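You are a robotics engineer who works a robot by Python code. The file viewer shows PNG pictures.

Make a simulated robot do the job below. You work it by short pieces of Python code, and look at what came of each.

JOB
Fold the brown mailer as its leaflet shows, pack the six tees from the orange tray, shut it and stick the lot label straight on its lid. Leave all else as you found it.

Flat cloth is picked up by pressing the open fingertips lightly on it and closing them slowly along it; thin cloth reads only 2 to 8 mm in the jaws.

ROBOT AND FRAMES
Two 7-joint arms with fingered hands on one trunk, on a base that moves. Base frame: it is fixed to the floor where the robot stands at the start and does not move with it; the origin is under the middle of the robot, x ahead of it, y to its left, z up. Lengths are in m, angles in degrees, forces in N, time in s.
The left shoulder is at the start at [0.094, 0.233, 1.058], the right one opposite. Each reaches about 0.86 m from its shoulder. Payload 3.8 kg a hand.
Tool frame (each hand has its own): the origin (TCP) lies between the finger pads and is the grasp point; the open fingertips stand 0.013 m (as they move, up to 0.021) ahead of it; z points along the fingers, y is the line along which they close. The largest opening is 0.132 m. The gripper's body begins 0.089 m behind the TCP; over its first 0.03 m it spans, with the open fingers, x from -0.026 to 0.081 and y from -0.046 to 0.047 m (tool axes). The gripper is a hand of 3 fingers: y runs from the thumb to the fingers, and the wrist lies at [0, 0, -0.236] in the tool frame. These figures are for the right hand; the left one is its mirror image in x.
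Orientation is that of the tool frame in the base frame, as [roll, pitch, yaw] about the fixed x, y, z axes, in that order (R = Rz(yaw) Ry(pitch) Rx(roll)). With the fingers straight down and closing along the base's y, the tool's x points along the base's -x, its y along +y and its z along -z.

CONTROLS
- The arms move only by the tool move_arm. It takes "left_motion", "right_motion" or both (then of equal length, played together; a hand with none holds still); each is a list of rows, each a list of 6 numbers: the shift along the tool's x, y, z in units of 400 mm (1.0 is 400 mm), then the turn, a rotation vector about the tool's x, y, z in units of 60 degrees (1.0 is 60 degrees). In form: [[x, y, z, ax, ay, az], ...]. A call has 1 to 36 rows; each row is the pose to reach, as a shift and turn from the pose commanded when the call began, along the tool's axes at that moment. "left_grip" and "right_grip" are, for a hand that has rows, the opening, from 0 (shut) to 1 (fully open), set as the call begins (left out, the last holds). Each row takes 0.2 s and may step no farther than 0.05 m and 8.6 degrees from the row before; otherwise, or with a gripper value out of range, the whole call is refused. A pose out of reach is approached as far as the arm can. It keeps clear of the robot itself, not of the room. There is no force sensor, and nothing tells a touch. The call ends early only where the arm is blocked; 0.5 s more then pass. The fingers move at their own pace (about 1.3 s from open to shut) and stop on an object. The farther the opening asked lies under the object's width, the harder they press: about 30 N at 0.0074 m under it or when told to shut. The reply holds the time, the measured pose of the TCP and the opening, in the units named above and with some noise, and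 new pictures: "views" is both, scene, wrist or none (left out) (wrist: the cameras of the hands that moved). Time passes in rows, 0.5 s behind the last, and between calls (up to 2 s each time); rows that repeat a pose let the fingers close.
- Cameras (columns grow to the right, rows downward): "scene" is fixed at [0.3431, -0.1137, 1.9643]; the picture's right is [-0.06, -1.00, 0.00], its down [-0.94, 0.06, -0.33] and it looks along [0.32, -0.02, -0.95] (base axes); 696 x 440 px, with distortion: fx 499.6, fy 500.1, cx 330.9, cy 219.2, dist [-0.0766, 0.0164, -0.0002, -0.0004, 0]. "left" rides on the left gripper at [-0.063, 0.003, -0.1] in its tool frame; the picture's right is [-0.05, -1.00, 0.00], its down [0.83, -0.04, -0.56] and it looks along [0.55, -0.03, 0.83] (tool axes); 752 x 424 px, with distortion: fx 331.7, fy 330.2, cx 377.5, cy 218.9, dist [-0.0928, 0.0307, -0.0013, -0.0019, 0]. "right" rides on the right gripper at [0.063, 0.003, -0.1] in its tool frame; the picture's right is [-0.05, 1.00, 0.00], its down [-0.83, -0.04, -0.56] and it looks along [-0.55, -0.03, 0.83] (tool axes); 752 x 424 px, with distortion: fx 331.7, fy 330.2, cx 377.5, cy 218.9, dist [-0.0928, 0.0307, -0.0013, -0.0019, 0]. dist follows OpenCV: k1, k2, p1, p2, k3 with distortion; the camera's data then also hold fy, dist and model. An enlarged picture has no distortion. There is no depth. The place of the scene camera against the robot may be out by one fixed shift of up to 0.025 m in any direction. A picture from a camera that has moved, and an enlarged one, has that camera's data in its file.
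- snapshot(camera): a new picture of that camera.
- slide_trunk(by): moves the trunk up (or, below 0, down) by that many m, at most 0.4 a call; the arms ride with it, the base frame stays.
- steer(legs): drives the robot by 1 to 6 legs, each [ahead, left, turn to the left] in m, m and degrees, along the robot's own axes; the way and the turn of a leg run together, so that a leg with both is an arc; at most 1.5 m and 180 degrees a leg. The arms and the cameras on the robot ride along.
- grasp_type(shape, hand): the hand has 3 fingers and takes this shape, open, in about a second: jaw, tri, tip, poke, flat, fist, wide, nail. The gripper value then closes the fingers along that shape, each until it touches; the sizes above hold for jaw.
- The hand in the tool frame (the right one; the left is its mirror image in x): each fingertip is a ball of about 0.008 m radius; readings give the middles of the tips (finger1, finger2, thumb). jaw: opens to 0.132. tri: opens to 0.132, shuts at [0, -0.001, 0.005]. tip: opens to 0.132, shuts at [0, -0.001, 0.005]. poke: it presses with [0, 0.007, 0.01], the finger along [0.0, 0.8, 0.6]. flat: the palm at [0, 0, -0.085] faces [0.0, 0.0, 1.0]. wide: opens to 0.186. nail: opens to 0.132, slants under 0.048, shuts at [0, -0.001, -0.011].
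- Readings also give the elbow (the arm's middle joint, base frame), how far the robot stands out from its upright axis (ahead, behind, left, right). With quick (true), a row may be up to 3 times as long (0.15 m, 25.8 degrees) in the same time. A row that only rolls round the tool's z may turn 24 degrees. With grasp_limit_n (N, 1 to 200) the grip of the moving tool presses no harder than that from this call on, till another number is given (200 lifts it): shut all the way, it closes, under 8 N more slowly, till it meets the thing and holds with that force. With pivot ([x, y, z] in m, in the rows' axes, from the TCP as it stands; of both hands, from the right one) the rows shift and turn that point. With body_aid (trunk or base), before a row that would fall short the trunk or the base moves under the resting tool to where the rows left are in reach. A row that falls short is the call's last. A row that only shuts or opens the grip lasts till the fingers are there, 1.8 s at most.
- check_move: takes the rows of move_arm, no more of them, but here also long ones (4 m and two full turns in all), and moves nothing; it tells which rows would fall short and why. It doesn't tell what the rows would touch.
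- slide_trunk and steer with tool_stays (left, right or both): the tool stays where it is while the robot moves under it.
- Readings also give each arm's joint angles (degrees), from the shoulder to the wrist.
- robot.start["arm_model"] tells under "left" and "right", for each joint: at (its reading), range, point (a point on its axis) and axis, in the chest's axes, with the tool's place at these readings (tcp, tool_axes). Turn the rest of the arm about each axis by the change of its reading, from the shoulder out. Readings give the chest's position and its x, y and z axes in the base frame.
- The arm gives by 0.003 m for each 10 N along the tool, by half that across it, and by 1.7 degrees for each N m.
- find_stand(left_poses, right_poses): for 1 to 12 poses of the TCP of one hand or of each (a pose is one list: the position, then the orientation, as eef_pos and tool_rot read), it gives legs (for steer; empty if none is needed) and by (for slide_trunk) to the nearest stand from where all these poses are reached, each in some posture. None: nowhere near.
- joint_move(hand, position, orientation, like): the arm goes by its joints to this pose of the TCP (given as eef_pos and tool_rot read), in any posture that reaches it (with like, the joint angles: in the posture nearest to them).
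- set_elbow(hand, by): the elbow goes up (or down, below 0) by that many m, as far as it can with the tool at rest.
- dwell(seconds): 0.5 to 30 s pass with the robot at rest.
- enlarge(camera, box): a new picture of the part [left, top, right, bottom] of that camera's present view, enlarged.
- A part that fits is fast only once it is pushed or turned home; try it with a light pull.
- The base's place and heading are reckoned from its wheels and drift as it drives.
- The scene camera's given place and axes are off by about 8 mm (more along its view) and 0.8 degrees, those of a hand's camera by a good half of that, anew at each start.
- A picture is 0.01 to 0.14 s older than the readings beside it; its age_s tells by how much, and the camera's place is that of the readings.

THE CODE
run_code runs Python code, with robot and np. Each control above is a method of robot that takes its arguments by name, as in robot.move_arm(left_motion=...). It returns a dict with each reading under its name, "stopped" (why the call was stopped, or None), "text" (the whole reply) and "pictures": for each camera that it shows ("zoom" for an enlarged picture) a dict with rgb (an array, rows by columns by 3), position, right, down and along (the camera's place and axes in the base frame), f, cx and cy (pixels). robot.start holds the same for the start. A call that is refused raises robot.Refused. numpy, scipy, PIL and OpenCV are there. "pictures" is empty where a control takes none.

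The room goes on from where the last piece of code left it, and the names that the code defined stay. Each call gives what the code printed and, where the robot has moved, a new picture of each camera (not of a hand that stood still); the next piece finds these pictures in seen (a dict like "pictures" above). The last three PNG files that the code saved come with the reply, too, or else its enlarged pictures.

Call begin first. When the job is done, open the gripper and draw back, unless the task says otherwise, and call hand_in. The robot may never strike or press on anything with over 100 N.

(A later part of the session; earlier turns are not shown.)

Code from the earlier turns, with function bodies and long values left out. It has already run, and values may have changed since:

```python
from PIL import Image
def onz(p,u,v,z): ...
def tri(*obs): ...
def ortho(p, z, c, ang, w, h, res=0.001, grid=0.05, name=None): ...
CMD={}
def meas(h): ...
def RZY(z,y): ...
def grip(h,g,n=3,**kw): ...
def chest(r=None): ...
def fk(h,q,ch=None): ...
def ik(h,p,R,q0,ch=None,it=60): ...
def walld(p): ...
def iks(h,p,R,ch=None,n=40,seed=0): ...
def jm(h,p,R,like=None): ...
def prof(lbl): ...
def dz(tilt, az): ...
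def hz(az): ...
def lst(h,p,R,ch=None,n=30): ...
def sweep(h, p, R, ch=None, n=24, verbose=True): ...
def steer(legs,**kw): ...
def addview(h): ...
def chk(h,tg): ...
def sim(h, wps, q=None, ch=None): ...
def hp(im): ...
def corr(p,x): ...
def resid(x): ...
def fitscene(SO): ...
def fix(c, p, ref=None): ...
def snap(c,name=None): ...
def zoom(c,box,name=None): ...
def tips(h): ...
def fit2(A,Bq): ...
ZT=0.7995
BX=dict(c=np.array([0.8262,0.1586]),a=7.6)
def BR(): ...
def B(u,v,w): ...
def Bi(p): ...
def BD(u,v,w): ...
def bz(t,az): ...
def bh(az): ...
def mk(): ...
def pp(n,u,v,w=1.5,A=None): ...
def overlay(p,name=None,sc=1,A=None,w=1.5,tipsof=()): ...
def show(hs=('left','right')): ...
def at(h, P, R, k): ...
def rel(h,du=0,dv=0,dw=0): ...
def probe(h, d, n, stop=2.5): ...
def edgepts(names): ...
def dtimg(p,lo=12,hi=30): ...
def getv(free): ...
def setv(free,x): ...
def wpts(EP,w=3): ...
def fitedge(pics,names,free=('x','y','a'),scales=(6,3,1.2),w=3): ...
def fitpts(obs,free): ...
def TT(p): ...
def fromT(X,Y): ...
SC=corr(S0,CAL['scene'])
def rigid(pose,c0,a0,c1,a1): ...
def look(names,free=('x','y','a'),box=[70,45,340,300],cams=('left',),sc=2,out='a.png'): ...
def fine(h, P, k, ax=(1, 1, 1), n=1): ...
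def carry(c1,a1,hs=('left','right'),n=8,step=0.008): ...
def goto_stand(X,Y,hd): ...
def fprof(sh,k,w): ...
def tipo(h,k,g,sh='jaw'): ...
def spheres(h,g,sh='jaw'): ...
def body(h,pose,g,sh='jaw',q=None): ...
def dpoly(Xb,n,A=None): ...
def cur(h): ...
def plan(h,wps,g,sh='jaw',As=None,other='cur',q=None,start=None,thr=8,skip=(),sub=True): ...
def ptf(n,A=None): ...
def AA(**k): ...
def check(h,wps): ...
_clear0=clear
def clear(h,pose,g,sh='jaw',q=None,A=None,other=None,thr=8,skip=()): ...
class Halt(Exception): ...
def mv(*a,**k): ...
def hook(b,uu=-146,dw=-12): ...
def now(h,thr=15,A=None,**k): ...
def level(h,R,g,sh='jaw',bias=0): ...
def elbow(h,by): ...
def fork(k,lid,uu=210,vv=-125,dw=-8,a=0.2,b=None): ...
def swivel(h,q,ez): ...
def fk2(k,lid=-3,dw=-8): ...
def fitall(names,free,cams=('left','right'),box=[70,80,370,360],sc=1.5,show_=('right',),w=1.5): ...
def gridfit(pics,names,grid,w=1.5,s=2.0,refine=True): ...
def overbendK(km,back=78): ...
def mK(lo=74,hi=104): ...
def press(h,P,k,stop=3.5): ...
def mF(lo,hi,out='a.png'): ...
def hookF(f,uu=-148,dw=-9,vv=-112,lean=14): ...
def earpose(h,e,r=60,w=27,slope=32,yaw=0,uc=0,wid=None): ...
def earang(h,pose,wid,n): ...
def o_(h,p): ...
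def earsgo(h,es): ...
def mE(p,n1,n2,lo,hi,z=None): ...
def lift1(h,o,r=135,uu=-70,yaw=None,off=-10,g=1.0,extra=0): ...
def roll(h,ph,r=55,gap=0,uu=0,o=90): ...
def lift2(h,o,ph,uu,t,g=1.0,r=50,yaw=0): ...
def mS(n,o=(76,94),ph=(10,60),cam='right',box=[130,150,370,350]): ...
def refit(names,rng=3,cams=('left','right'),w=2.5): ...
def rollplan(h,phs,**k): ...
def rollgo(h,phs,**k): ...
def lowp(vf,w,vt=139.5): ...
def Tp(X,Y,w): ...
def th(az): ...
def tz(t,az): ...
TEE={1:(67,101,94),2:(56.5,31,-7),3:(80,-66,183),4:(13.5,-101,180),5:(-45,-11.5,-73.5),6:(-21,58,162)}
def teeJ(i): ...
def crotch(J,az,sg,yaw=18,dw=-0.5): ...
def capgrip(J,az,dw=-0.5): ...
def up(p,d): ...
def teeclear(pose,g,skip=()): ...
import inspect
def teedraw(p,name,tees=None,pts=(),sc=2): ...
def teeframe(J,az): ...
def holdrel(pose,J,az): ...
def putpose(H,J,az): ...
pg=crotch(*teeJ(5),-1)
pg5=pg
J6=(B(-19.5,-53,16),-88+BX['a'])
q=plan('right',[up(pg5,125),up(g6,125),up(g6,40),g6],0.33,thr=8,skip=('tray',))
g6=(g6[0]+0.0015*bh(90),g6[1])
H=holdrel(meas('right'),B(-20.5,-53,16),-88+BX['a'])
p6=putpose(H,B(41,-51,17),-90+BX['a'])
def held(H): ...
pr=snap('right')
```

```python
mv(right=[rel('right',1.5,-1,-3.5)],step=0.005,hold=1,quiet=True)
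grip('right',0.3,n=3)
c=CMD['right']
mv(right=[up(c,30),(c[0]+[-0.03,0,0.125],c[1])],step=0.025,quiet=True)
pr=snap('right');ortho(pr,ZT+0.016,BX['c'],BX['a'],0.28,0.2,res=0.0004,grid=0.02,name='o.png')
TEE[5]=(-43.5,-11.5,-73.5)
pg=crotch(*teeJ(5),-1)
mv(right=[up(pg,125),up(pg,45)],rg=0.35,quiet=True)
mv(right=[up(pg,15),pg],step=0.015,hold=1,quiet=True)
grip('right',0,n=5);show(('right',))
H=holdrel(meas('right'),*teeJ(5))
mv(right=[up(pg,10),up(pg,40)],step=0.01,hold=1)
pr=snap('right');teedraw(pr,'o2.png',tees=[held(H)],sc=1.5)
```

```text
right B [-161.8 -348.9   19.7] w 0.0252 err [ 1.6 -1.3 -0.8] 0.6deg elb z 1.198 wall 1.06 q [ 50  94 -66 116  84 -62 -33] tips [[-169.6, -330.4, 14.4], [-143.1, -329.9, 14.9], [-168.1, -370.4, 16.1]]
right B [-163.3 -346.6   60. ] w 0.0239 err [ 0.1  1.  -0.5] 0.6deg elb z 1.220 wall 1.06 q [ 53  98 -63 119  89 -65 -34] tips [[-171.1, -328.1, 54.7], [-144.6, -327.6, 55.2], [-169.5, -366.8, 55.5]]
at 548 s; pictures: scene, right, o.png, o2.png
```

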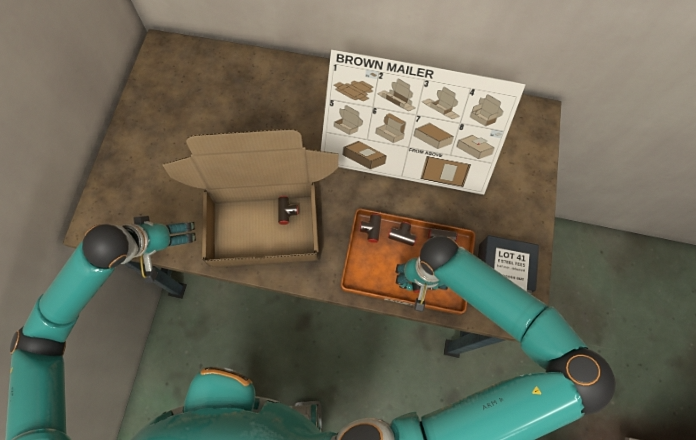

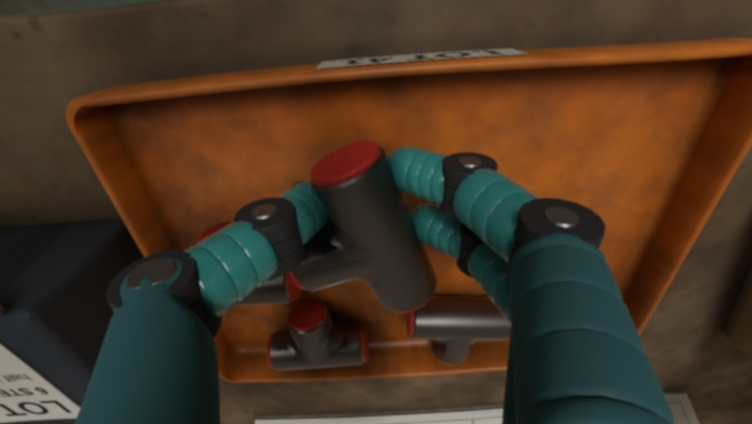

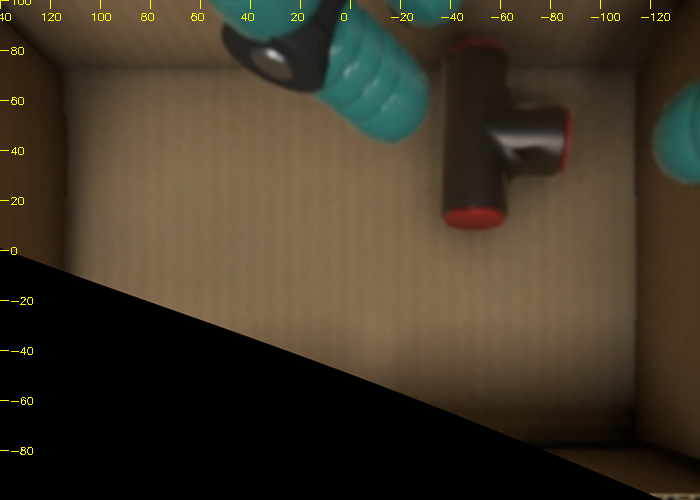

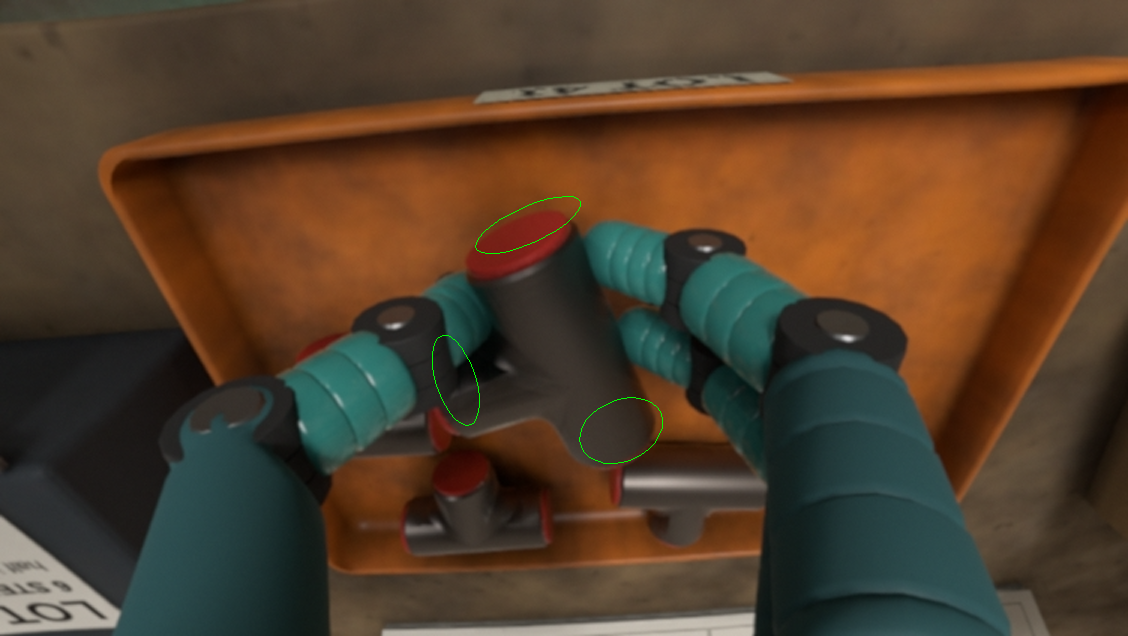

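```python
cB=c
def sh_(p,du=0,dv=0,dw=0): return (p[0]+BR()@np.array([du,dv,dw])/1000,p[1])
def lay(t,du0,via=None):
    c0=CMD['right'];top=(np.r_[c0[0][:2],ZT+0.145],c0[1])
    wp=[top,sh_(t,du0-25,0,125),sh_(t,du0,0,60),sh_(t,du0,0,4),sh_(t,0,0,3),t]
    plan('right',wp,0.2,thr=6,skip=('tray','base','table'))
    mv(right=wp[:2],step=0.03,quiet=True)
    mv(right=wp[2:4],step=0.02,hold=1,quiet=True)
    mv(right=wp[4:],step=0.005,hold=1)
def leave(t,g=0.3):
    grip('right',g,n=3)
    mv(right=[up(t,30),sh_(t,-25,0,125)],step=0.025,quiet=True)
    pr=snap('right');ortho(pr,ZT+0.016,BX['c'],BX['a'],0.28,0.2,res=0.0004,grid=0.02,name='o.png')
t=sh_(cB,-0.5,53,0);lay(t,-4);leave(t)
for i,sg in((4,1),(4,-1),(2,-1),(2,1),(1,1),(1,-1)):
    for yaw in (18,10):
        pg=crotch(*teeJ(i),sg,yaw=yaw);print(i,sg,yaw,teeclear(pg,0.3,skip=(6,5)),round(np.degrees(np.arctan2(pg[1][1,1],pg[1][0,1]))+15.3))
```

```text
0 ok [ 60 105 -58 121  99 -74 -37] ez 1.26 wall 1.07 {}
1 ok [ 89  37 -65  79  84 -94  -9] ez 1.16 wall 0.76 {}
2 ok [ 86  32 -68  69  80 -88 -15] ez 1.13 wall 0.74 {}
3 ok [ 82  29 -70  65  77 -83 -17] ez 1.10 wall 0.74 {}
4 ok [ 82  29 -70  64  78 -83 -18] ez 1.10 wall 0.73 {}
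5 ok [ 82  28 -70  63  77 -82 -18] ez 1.10 wall 0.73 {}
right B [29.5  4.9 20. ] w 0.0238 err [ 0.2  1.6 -0.2] 0.4deg elb z 1.104 wall 0.73 q [ 82  29 -70  63  78 -82 -18] tips [[22.2, 23.6, 14.7], [47.3, 21.6, 15.0], [22.7, -15.1, 15.4]]
4 1 18 {3: ('f1', np.float64(5.5)), 4: ('f1tip', np.float64(1.5)), 'rim': ('th', np.float64(-2.0))} 18
4 1 10 {3: ('f1', np.float64(9.9)), 4: ('thtip', np.float64(3.3)), 'rim': ('th', np.float64(-1.0))} 10
4 -1 18 {3: ('f1', np.float64(-5.4)), 4: ('f2tip', np.float64(1.5)), 'rim': ('f2', np.float64(16.5))} -18
4 -1 10 {3: ('f1', np.float64(-9.0)), 4: ('thtip', np.float64(3.3)), 'rim': ('f2', np.float64(24.5))} -10
2 -1 18 {2: ('f2tip', np.float64(1.5)), 'rim': ('th', np.float64(0.2))} 155
2 -1 10 {2: ('thtip', np.float64(3.3)), 'rim': ('th', np.float64(-1.3))} 163
2 1 18 {2: ('f1tip', np.float64(1.5)), 'rim': ('th', np.float64(-5.0))} 191
2 1 10 {2: ('thtip', np.float64(3.3)), 'rim': ('th', np.float64(-6.0))} 183
1 1 18 {1: ('f1tip', np.float64(1.5)), 2: ('f2', np.float64(-9.5)), 'rim': ('th', np.float64(3.7))} -68
1 1 10 {1: ('thtip', np.float64(3.3)), 2: ('f1', np.float64(-7.5)), 'rim': ('th', np.float64(1.9))} -76
1 -1 18 {1: ('f2tip', np.float64(1.5)), 2: ('f2', np.float64(-8.3)), 'rim': ('th', np.float64(-3.0))} -104
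1 -1 10 {1: ('thtip', np.float64(3.3)), 2: ('f2', np.float64(-7.2)), 'rim': ('f1', np.float64(-5.5))} -96
at 558 s; pictures: scene, right, o.png
```

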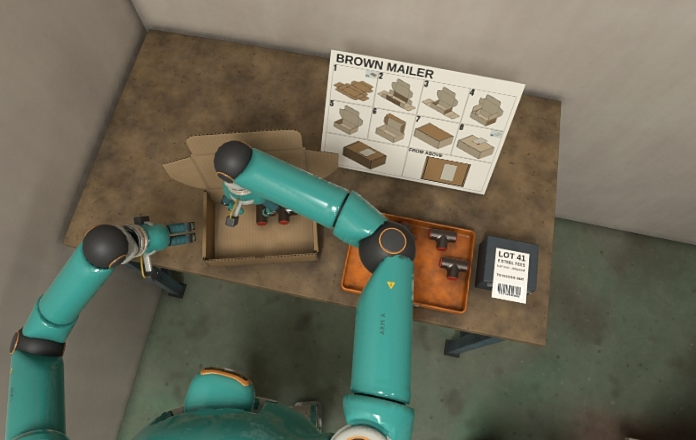

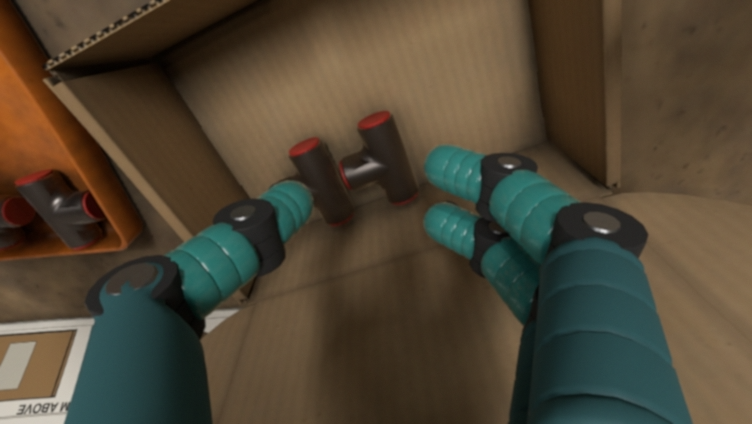

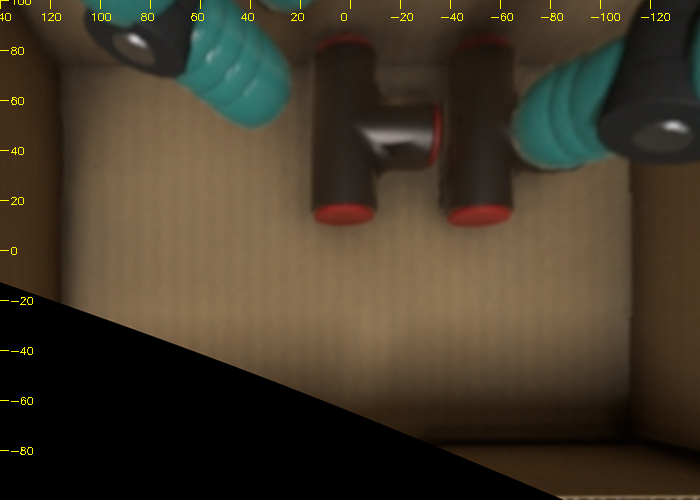

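```python
pg=crotch(*teeJ(4),1,yaw=14)
plan('right',[up(pg,125),up(pg,40),pg],0.31,skip=('tray',),thr=20)
mv(right=[up(pg,125),up(pg,45)],rg=0.31,hold=1)
for i in (5,6): TEE.pop(i)
pr=snap('right');teedraw(pr,'o.png',pts=[pg[0]+pg[1]@tipo('right',k,0.31) for k in range(3)],sc=1.5)
```

```text
0 ok [ 57 104 -59  97 103 -75  13] ez 1.25 wall 1.07 {}
1 ok [ 51  98 -63  95  98 -65  14] ez 1.22 wall 1.06 {'DISP:thtip': 6, 'DISP:f2tip': 8, 'DISP:th': -2, 'DISP:f2': 9}
2 ok [ 49  94 -65  92  96 -61  15] ez 1.20 wall 1.06 {'DISP:th': -3, 'DISP:thtip': 6, 'DISP:f2tip': 8, 'DISP:f2': 6, 'DISP:palm': 2, 'table:f1tip': 7, 'table:f2tip': 7, 'table:thtip': 8, 'table:f1': 11, 'table:f2': 11, 'table:th': 13}
right B [-118.1 -464.1   64.1] w 0.0402 err [ 2.2  1.1 -1.4] 0.4deg elb z 1.218 wall 1.06 q [ 52  98 -64  94  99 -66  14] tips [[-90.0, -452.2, 59.9], [-89.2, -476.4, 58.8], [-148.0, -464.4, 59.6]]
at 562 s; pictures: scene, right, o.png
```

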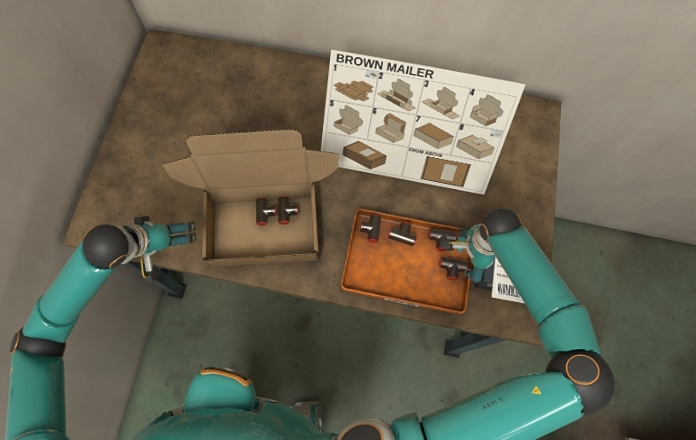

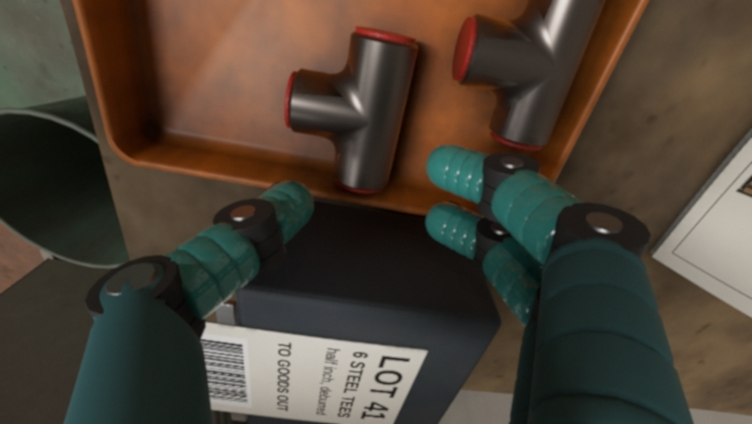

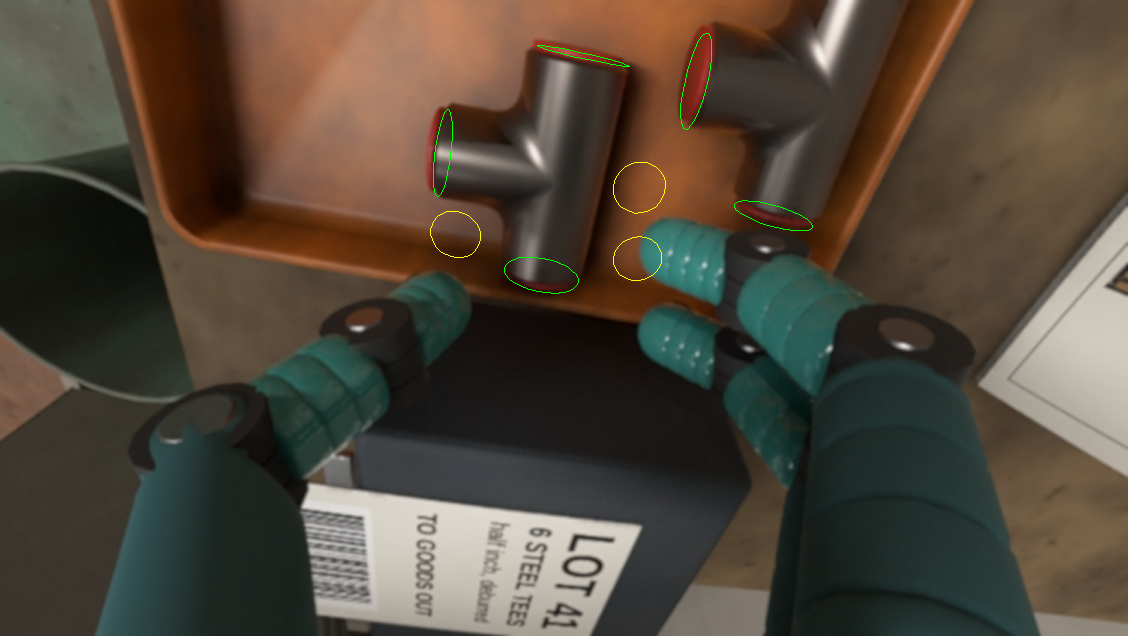

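```python
prD=pr
im=Image.fromarray(np.asarray(SC['rgb']).astype('uint8')).crop((460,220,560,320)).resize((900,900),Image.BICUBIC);im.save('o.png')
zD=zoom('right',(180,180,540,424),'o2.png')
```

```text
at 562 s; pictures: o.png, o2.png
```

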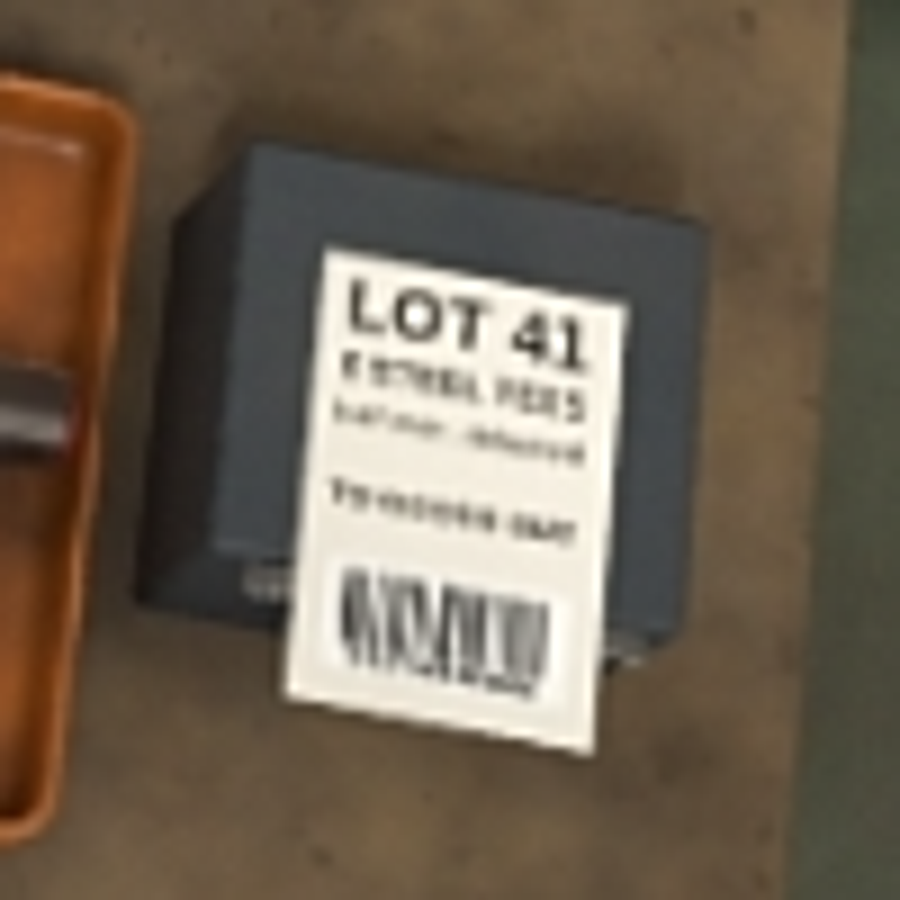

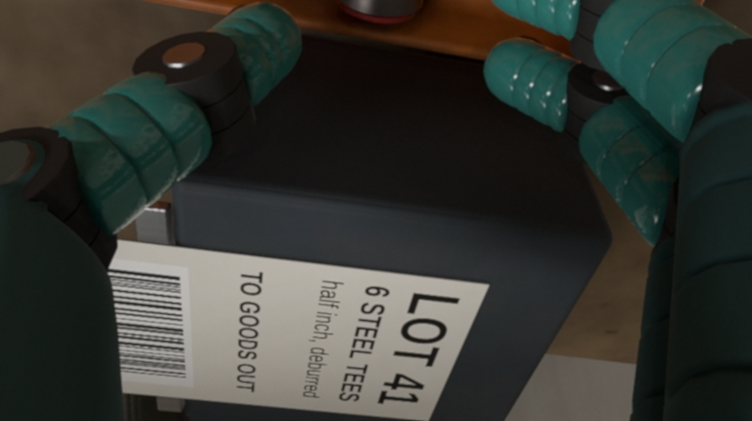

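```python
def sp(x,y): return (SC,460+(x+0.5)/9-0.5,220+(y+0.5)/9-0.5)
def T3(P): return np.round(np.r_[TT(P)*1000,(P[2]-ZT)*1000],1)
for nm,a,b in (('back-left top',(250,145),(610,240)),('front-left top',(212,548),(174,181)),('label back-left',(325,250),(489,284))):
    X,e=tri(sp(*a),(zD,*b));print(nm,T3(X),e)
zl=X[2]
for nm,a in (('BL',(325,250)),('BR',(629,303)),('FR',(594,756)),('FL',(282,696)),('dBR',(712,222)),('dFR',(685,640))): print(nm,T3(onz(*sp(*a),zl)))
for a in ((135,605),(175,215)): print(T3(onz(*sp(*a),ZT)))
print([T3(x) for x in tips('right')])
```

```text
back-left top [ 200.  -995.    78.8] [0.0017, 0.0017]
front-left top [  95.  -999.    73.4] [0.0013, 0.0013]
label back-left [  176.  -1017.     78.3] [0.0015, 0.0015]
BL [  174.  -1018.     78.3]
BR [  176.  -1095.     78.3]
FR [   60.  -1095.     78.3]
FL [   60.  -1018.     78.3]
dBR [  201.  -1114.     78.3]
dFR [   93.  -1115.     78.3]
[  95. -999.   -0.]
[ 203. -998.   -0.]
[array([ 164. , -938. ,   59.9]), array([ 171. , -962. ,   58.8]), array([ 111. , -965. ,   59.6])]
at 562 s; pictures: none, as the robot has not moved
```

```python
src=inspect.getsource(_clear0).replace("def clear(","def _clear0(").replace("box(0.02,0.2,-1.13,-0.99,0.10)-r-10","np.minimum(box(0.093,0.201,-1.115,-0.996,0.079),box(0.086,0.1,-1.105,-1.007,0.079))-r")
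exec(src,globals())
pg=(pg[0]+0.001*th(90),pg[1])
plan('right',[up(pg,15),pg],0.31,skip=('tray',),thr=20)
mv(right=[up(pg,15),pg],step=0.012,hold=1)
grip('right',0,n=5);show(('right',))
H=holdrel(meas('right'),*teeJ(4))
mv(right=[(pg[0]+0.003*th(90)+[0,0,0.008],pg[1]),(pg[0]+0.008*th(90)+[0,0,0.04],pg[1])],step=0.01,hold=1)
pr=snap('right');teedraw(pr,'o2.png',tees=[held(H)],sc=1.5)
```

```text
0 ok [ 50  95 -65  93  97 -63  15] ez 1.21 wall 1.06 {'DISP:th': 15}
1 ok [ 49  94 -66  92  96 -61  15] ez 1.20 wall 1.06 {'table:f1tip': 7, 'table:f2tip': 7, 'table:thtip': 8, 'table:f1': 11, 'table:f2': 11, 'table:th': 13, 'DISP:th': 15}
right B [-117.9 -462.2   19.9] w 0.0402 err [ 2.2  2.  -0.6] 0.4deg elb z 1.198 wall 1.06 q [ 49  94 -65  92  96 -61  14] tips [[-89.8, -450.3, 15.7], [-89.0, -474.5, 14.6], [-147.8, -462.5, 15.4]]
right B [-117.8 -462.2   18.7] w 0.0238 err [ 2.3  2.  -1.8] 0.4deg elb z 1.198 wall 1.06 q [ 49  94 -65  92  96 -61  14] tips [[-98.7, -450.7, 13.6], [-103.2, -473.7, 12.9], [-138.8, -461.3, 15.5]]
right B [-116.6 -455.3   58.4] w 0.0238 err [ 1.4  1.2 -2.1] 0.4deg elb z 1.215 wall 1.06 q [ 51  97 -63  95  98 -66  16] tips [[-97.6, -443.8, 53.3], [-102.0, -466.8, 52.7], [-137.6, -454.4, 55.2]]
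at 567 s; pictures: scene, right, o2.png
```

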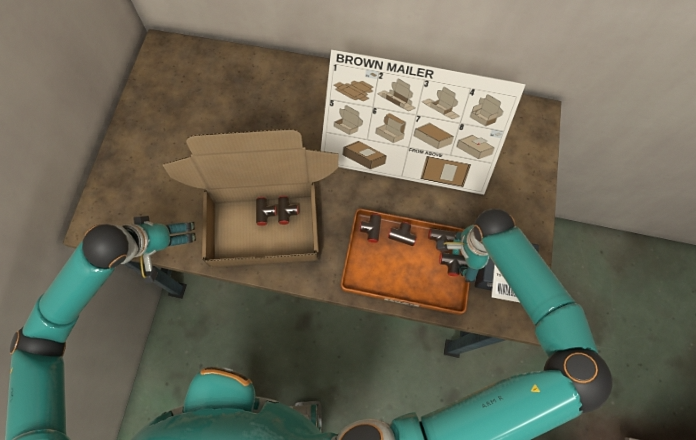

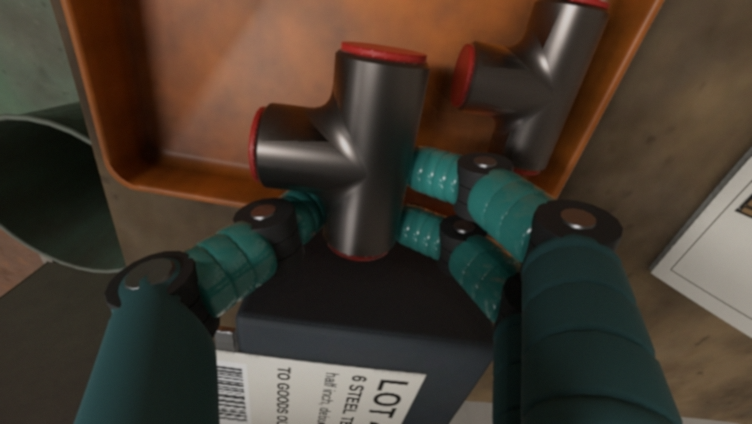

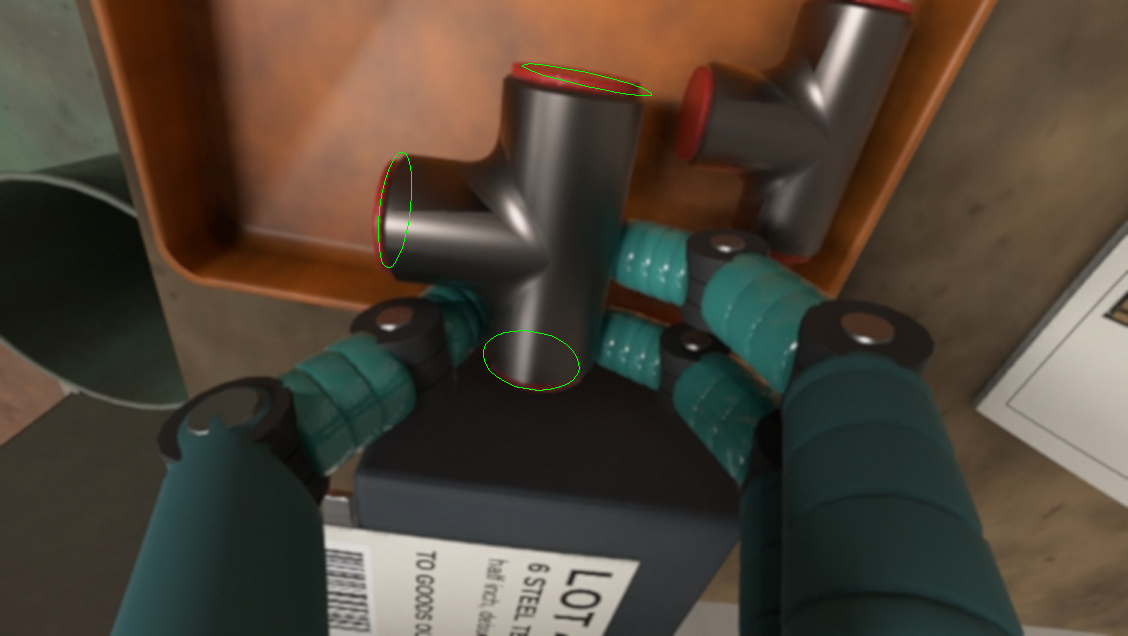

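```python
t=putpose(H,B(-24.5,-50.5,17.3),-90+BX['a']-1.5);print(Bi(t[0]))
lay(t,-6);leave(t)
```

```text
[-10.3 -49.5  19.5]
0 ok [ 57 103 -59  98 103 -76  15] ez 1.25 wall 1.06 {}
1 ok [ 84  48 -63  95  86 -95 -36] ez 1.16 wall 0.83 {}
2 ok [ 80  43 -67  87  81 -89 -41] ez 1.13 wall 0.81 {}
3 ok [ 76  41 -69  83  77 -84 -42] ez 1.10 wall 0.81 {}
4 ok [ 76  40 -69  82  77 -83 -44] ez 1.10 wall 0.80 {}
5 ok [ 76  40 -69  81  77 -83 -44] ez 1.10 wall 0.80 {}
right B [ -9.5 -48.2  19.4] w 0.0237 err [ 0.8  1.2 -0.1] 0.3deg elb z 1.099 wall 0.80 q [ 77  40 -70  81  77 -83 -44] tips [[-25.2, -32.4, 14.3], [-1.8, -31.2, 13.7], [-5.4, -68.8, 16.1]]
at 577 s; pictures: scene, right, o.png
```

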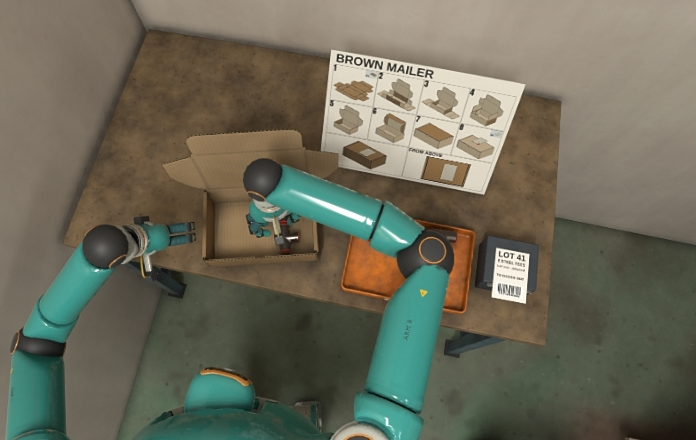

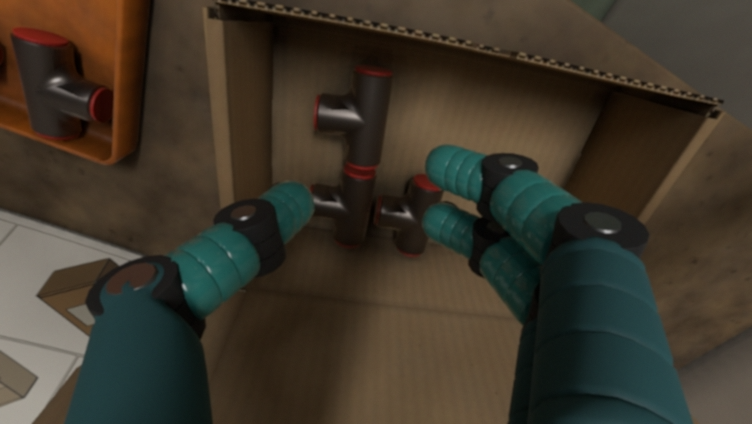

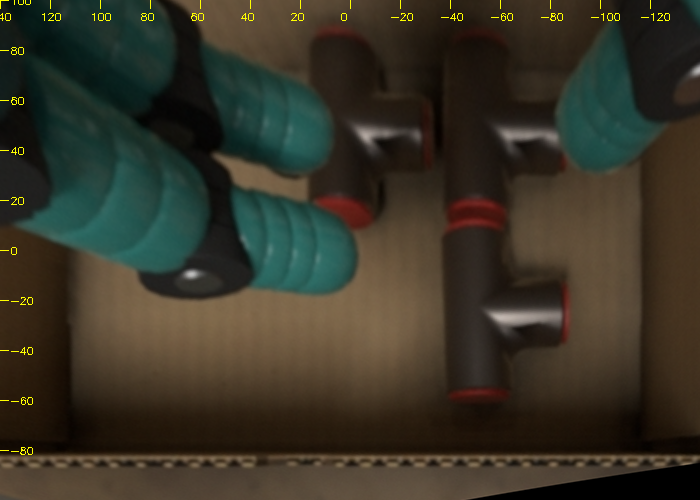

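```python
tF=t;HF=H;TEE.pop(4)
pg=crotch(*teeJ(2),-1,yaw=18)
q=plan('right',[up(pg,125),up(pg,40),pg],0.32,skip=('tray','table'),thr=20)
print([ (j['range']) for j in robot.start['arm_model']['right']['joints']] if 'joints' in robot.start['arm_model']['right'] else robot.start['arm_model']['right'])
mv(right=[up(pg,125),up(pg,45)],rg=0.32,hold=1)
pr=snap('right');teedraw(pr,'o.png',pts=[pg[0]+pg[1]@tipo('right',k,0.32) for k in range(3)],sc=1.5)
```

```text
0 ok [  69   84  -58   95   94  -86 -110] ez 1.20 wall 1.01 {}
1 ok [  62   80  -62   92   88  -76 -110] ez 1.17 wall 1.01 {}
2 ok [  59   77  -63   90   86  -73 -110] ez 1.15 wall 1.00 {'table:f1tip': 7, 'table:f2tip': 7, 'table:thtip': 8, 'table:f1': 11, 'table:f2': 11, 'table:th': 13}
{'at': [42.85, 133.95, 27.1, 126.48, -33.34, 91.57, 145.28], 'range': [[-66.0, 170.0], [-23.0, 147.0], [-147.0, 147.0], [2.0, 144.0], [-164.0, 164.0], [-115.0, 115.0], [-172.0, 172.0]], 'point': [[0.02, -0.1739, 0.0], [0.0339, -0.2413, 0.0052], [0.0043, -0.3144, 0.0612], [-0.0537, -0.4712, 0.2157], [-0.0083, -0.4028, 0.2722], [0.0897, -0.2365, 0.3332], [0.1165, -0.2365, 0.2851]], 'axis': [[0.0, -0.9553, 0.2955], [-0.7331, -0.201, -0.6498], [-0.3062, -0.7555, 0.5792], [-0.8746, 0.4635, 0.1422], [0.4843, 0.8215, 0.3011], [-0.7182, 0.5698, -0.3995], [0.4863, 0.0002, -0.8738]], 'slides': [False, False, False, False, False, False, False], 'tcp': [0.2047, -0.2365, 0.1266], 'tool_axes': [[-0.8738, 0.0004, -0.4863], [0.0002, 1.0, 0.0004], [0.4863, 0.0002, -0.8738]]}
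right B [ -44.6 -346.    65.1] w 0.0419 err [ 0.9  0.9 -0.4] 0.5deg elb z 1.167 wall 1.01 q [  62   81  -61   93   89  -77 -110] tips [[-74.5, -336.5, 59.5], [-58.7, -318.2, 60.8], [-21.7, -365.5, 61.1]]
at 580 s; pictures: scene, right, o.png
```

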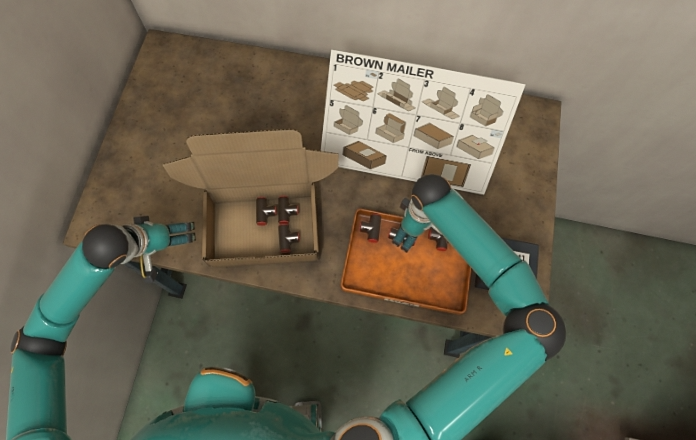

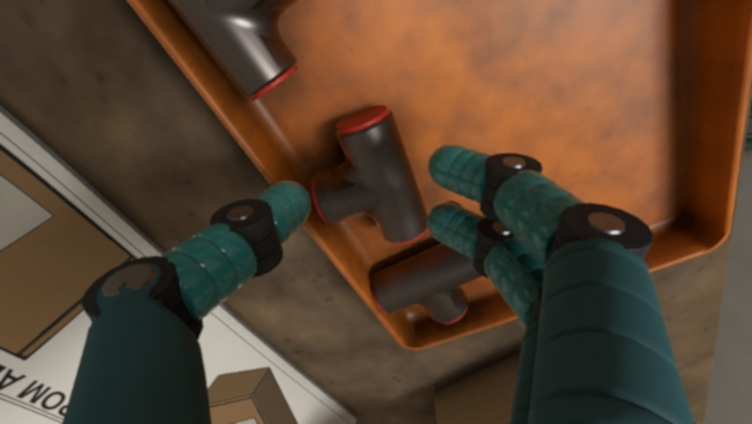

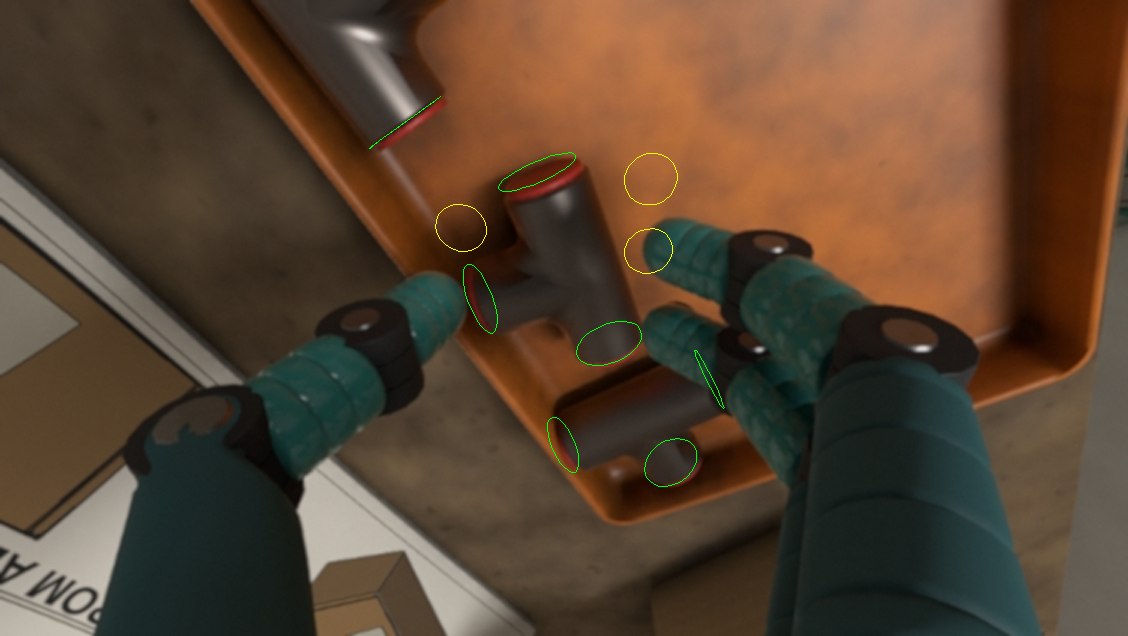

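```python
pg=(pg[0]+0.0015*pg[1][:,1],pg[1])
mv(right=[up(pg,15),pg],step=0.012,hold=1)
grip('right',0,n=5);show(('right',))
mv(right=[(pg[0]-0.002*th(0)+[0,0,0.008],pg[1]),(pg[0]-0.008*th(0)+[0,0,0.04],pg[1])],step=0.01,hold=1)
t=sh_(cB,-0.5,105,0)
plan('right',[sh_(t,-25,0,125),sh_(t,-4,0,60),t],0.3,thr=12,skip=('tray','base','table'))
```

```text
right B [ -46.4 -344.2   19.9] w 0.0419 err [ 0.2  1.7 -0.6] 0.3deg elb z 1.145 wall 1.00 q [  59   77  -63   90   86  -73 -110] tips [[-76.4, -334.7, 14.5], [-60.6, -316.4, 15.5], [-23.5, -363.7, 15.9]]
right B [ -46.4 -344.1   19.7] w 0.0244 err [ 0.2  1.8 -0.8] 0.3deg elb z 1.145 wall 1.00 q [  59   77  -63   90   86  -72 -110] tips [[-65.5, -343.0, 13.6], [-56.1, -319.9, 14.5], [-29.9, -357.1, 15.4]]
right B [ -55.2 -342.3   58.3] w 0.0242 err [-0.9  1.5 -2.2] 0.2deg elb z 1.167 wall 1.01 q [  61   81  -61   95   88  -76 -109] tips [[-74.0, -342.6, 54.0], [-65.2, -319.7, 52.4], [-40.4, -355.4, 54.4]]
0 ok [ 91  28 -63  70  82 -95  -9] ez 1.16 wall 0.71 {'oR:f2tip': 6, 'oR:f2': 9, 'sR:f2tip': 6, 'sR:f2': 9, 'eFR:f2tip': 11, 'eFR:f1tip': 12, 'oR:f1tip': 7, 'oR:f1': 10, 'sR:f1tip': 7, 'sR:f1': 10, 'iR:f2tip': 7, 'iR:f2': 10, 'iR:f1tip': 9, 'iR:f1': 12}
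1 ok [ 88  23 -66  61  78 -89 -15] ez 1.13 wall 0.69 {}
2 ok [ 84  20 -69  54  76 -83 -18] ez 1.10 wall 0.68 {'sL:f1': 4, 'iL:f1': 3, 'eKL:f1': 7, 'sL:f2': 11, 'iL:f2': 11, 'oL:f1': 11, 'table:f1tip': 7, 'table:f2tip': 7, 'table:thtip': 8, 'table:f1': 11, 'table:f2': 11}
at 585 s; pictures: scene, right
```

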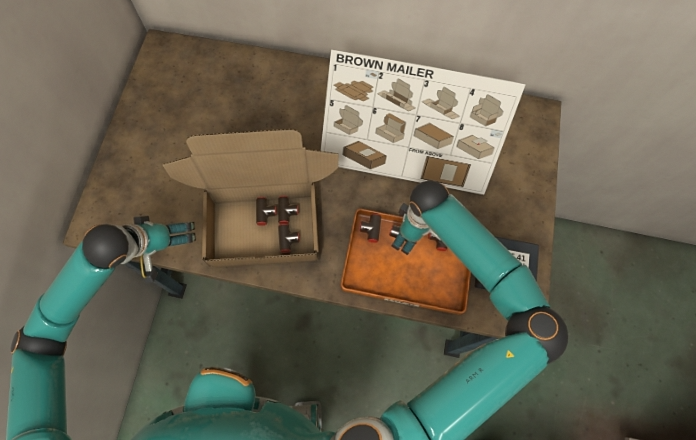

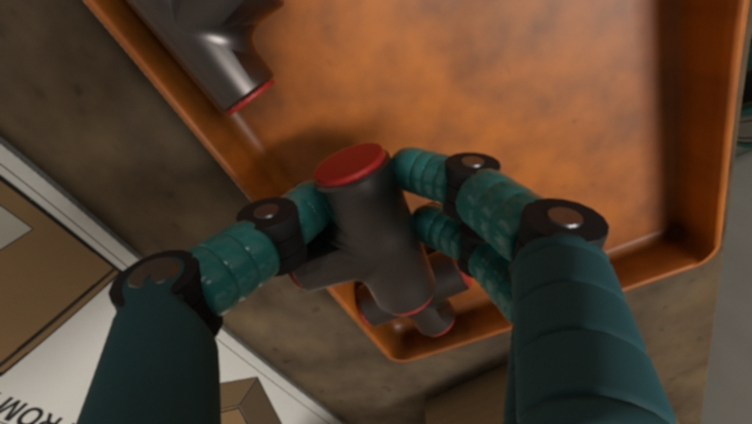

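```python
t=sh_(cB,-0.5,103.5,0.3);lay(t,-4);leave(t,0.27)
TEE.pop(2)
pg=crotch(*teeJ(1),1,yaw=18);print(teeclear(pg,0.32))
q=plan('right',[up(pg,125),up(pg,40),pg],0.32,skip=('tray','table'),thr=20)
```

```text
0 ok [  68   86  -57   97   94  -86 -109] ez 1.20 wall 1.02 {}
1 ok [ 92  29 -65  72  83 -94  -8] ez 1.16 wall 0.71 {}
2 ok [ 88  24 -68  61  79 -88 -15] ez 1.13 wall 0.69 {}
3 ok [ 84  21 -70  57  77 -83 -17] ez 1.10 wall 0.69 {}
4 ok [ 85  20 -70  55  77 -83 -18] ez 1.10 wall 0.68 {}
5 ok [ 84  20 -70  55  77 -82 -18] ez 1.10 wall 0.68 {}
right B [30.2 55.1 21.8] w 0.0239 err [1.  1.3 1.3] 0.6deg elb z 1.102 wall 0.68 q [ 84  20 -69  54  76 -82 -19] tips [[23.0, 72.5, 17.7], [47.5, 73.0, 16.2], [23.7, 36.5, 17.6]]
{1: ('f1tip', np.float64(2.8)), 'rim': ('th', np.float64(2.8))}
0 ok [ 69  72 -52  95  87 -93 124] ez 1.17 wall 0.97 {}
1 ok [ 62  68 -55  93  81 -85 123] ez 1.13 wall 0.97 {}
2 ok [ 60  66 -57  90  79 -81 122] ez 1.11 wall 0.96 {'table:f1tip': 7, 'table:f2tip': 7, 'table:thtip': 8, 'table:f1': 11, 'table:f2': 11, 'table:th': 13}
at 594 s; pictures: scene, right, o.png
```

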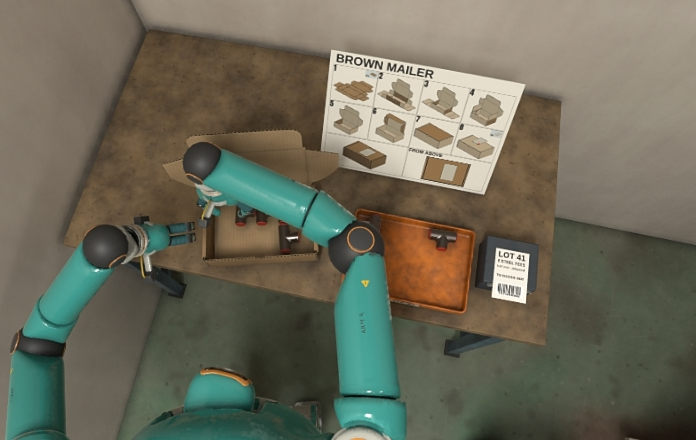

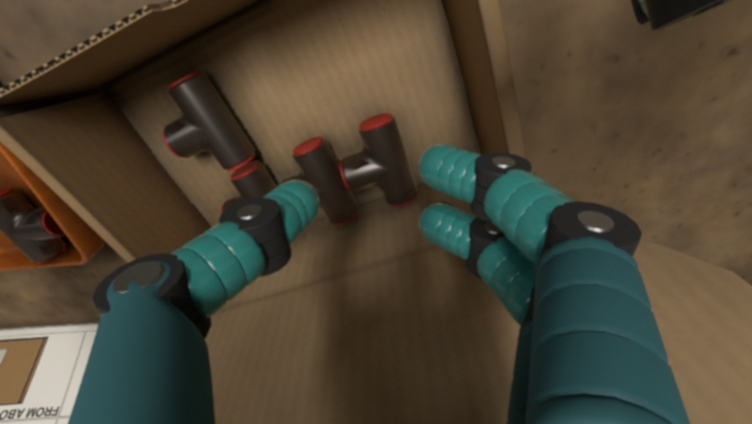

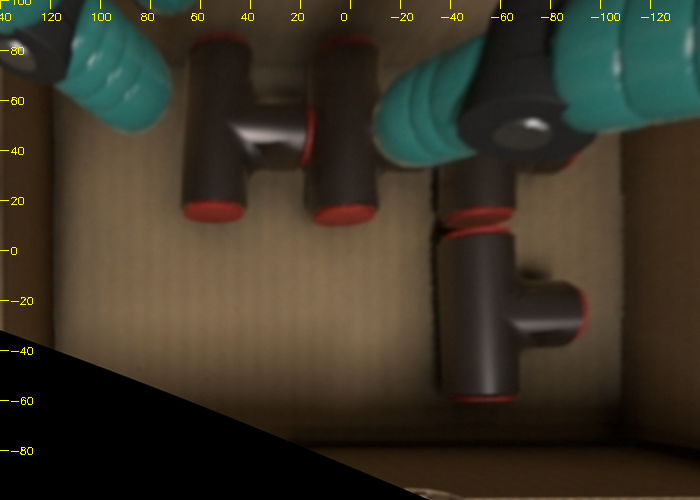

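```python
via=(Tp(130,-720,145),RZY([0,0,-1],th(10)))
plan('right',[via,up(pg,125),up(pg,45)],0.32,thr=20)
mv(right=[via,up(pg,125),up(pg,45)],rg=0.32,hold=1)
pr=snap('right');teedraw(pr,'o.png',pts=[pg[0]+pg[1]@tipo('right',k,0.32) for k in range(3)],sc=1.5)
```

```text
0 ok [ 70  75 -54 106  89 -91  55] ez 1.17 wall 0.98 {}
1 ok [ 71  73 -54  95  88 -92 124] ez 1.17 wall 0.97 {}
2 ok [ 64  69 -58  93  83 -84 123] ez 1.14 wall 0.97 {'TRAY:f1tip': 2, 'TRAY:f2tip': 2, 'TRAY:thtip': 4, 'TRAY:f1': 6, 'TRAY:f2': 6, 'TRAY:th': 8}
right B [ -26.7 -261.6   65. ] w 0.0408 err [ 0.3  2.  -0.5] 0.3deg elb z 1.142 wall 0.97 q [ 65  70 -59  94  84 -83 123] tips [[-10.8, -289.4, 59.3], [-34.7, -291.9, 60.4], [-31.0, -231.7, 60.9]]
at 600 s; pictures: scene, right, o.png
```

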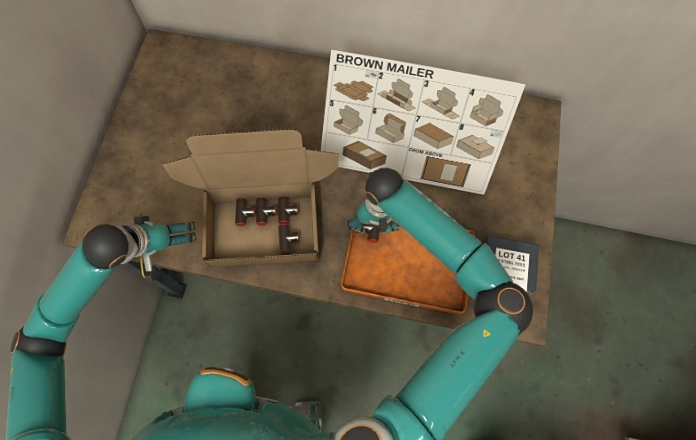

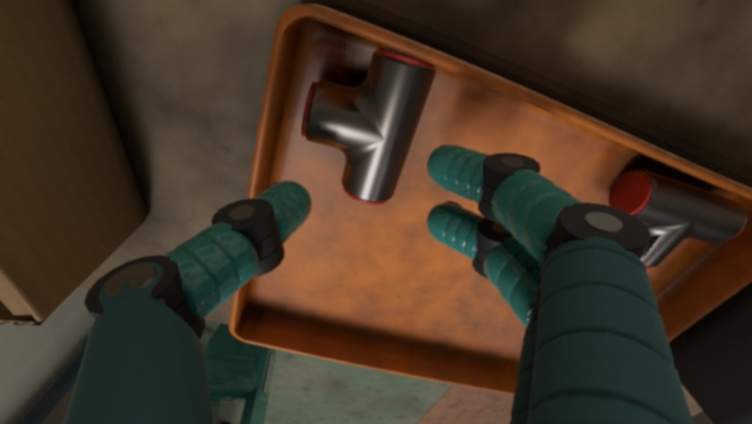

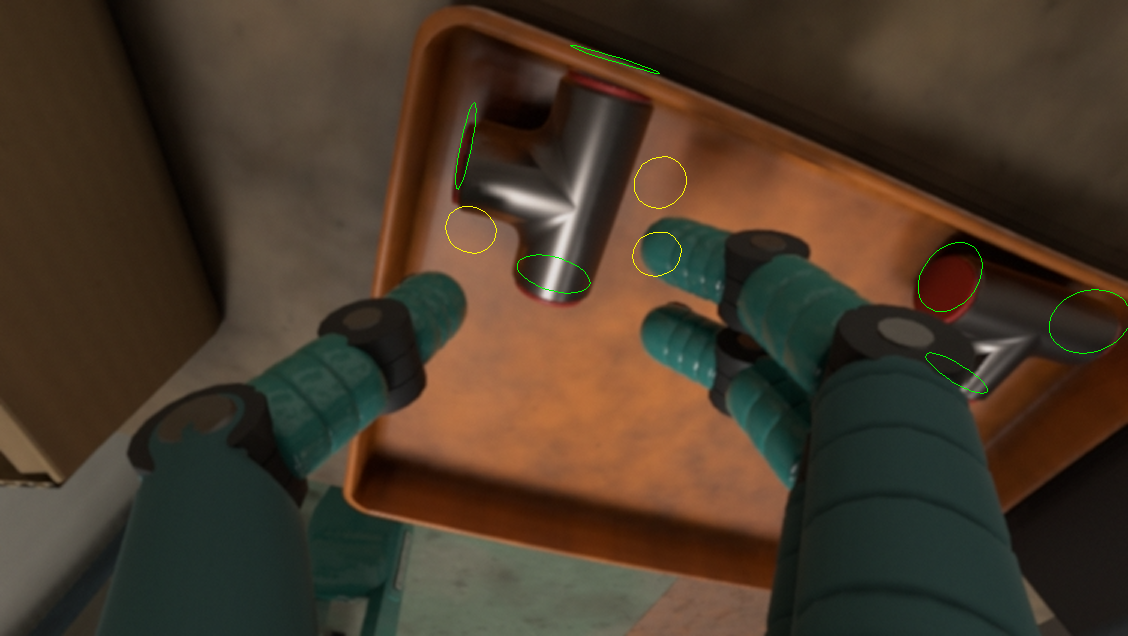

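```python
TEE[1]=(61.5,101,94);pg=crotch(*teeJ(1),1,yaw=16)
mv(right=[up(pg,30)],hold=1,quiet=True)
pr=snap('right');teedraw(pr,'o.png',pts=[pg[0]+pg[1]@tipo('right',k,0.32) for k in range(3)],sc=1.5)
mv(right=[up(pg,15),pg],step=0.012,hold=1)
grip('right',0,n=5);show(('right',))
H=holdrel(meas('right'),*teeJ(1))
mv(right=[(pg[0]-0.002*th(45)+[0,0,0.008],pg[1]),(pg[0]-0.008*th(45)+[0,0,0.04],pg[1])],step=0.01,hold=1)
pr=snap('right');teedraw(pr,'o2.png',tees=[held(H)],sc=1.5)
```

```text
right B [ -34.3 -260.2   20.9] w 0.0409 err [-1.2  1.8  0.4] 0.4deg elb z 1.119 wall 0.96 q [ 61  67 -60  92  80 -79 126] tips [[-19.3, -288.6, 15.2], [-43.3, -290.3, 16.3], [-37.6, -230.2, 16.8]]
right B [ -34.7 -260.4   20.9] w 0.0243 err [-1.6  1.6  0.4] 0.2deg elb z 1.119 wall 0.96 q [ 61  67 -60  92  80 -79 126] tips [[-20.5, -282.9, 15.4], [-45.6, -278.7, 16.0], [-35.9, -243.1, 17.9]]
right B [ -39.2 -264.1   60. ] w 0.0249 err [ 0.9  1.9 -0.5] 0.4deg elb z 1.142 wall 0.97 q [ 64  71 -59  96  84 -82 127] tips [[-25.1, -287.2, 56.1], [-50.1, -282.4, 55.1], [-40.4, -246.8, 57.1]]
at 605 s; pictures: scene, right, o.png, o2.png
```

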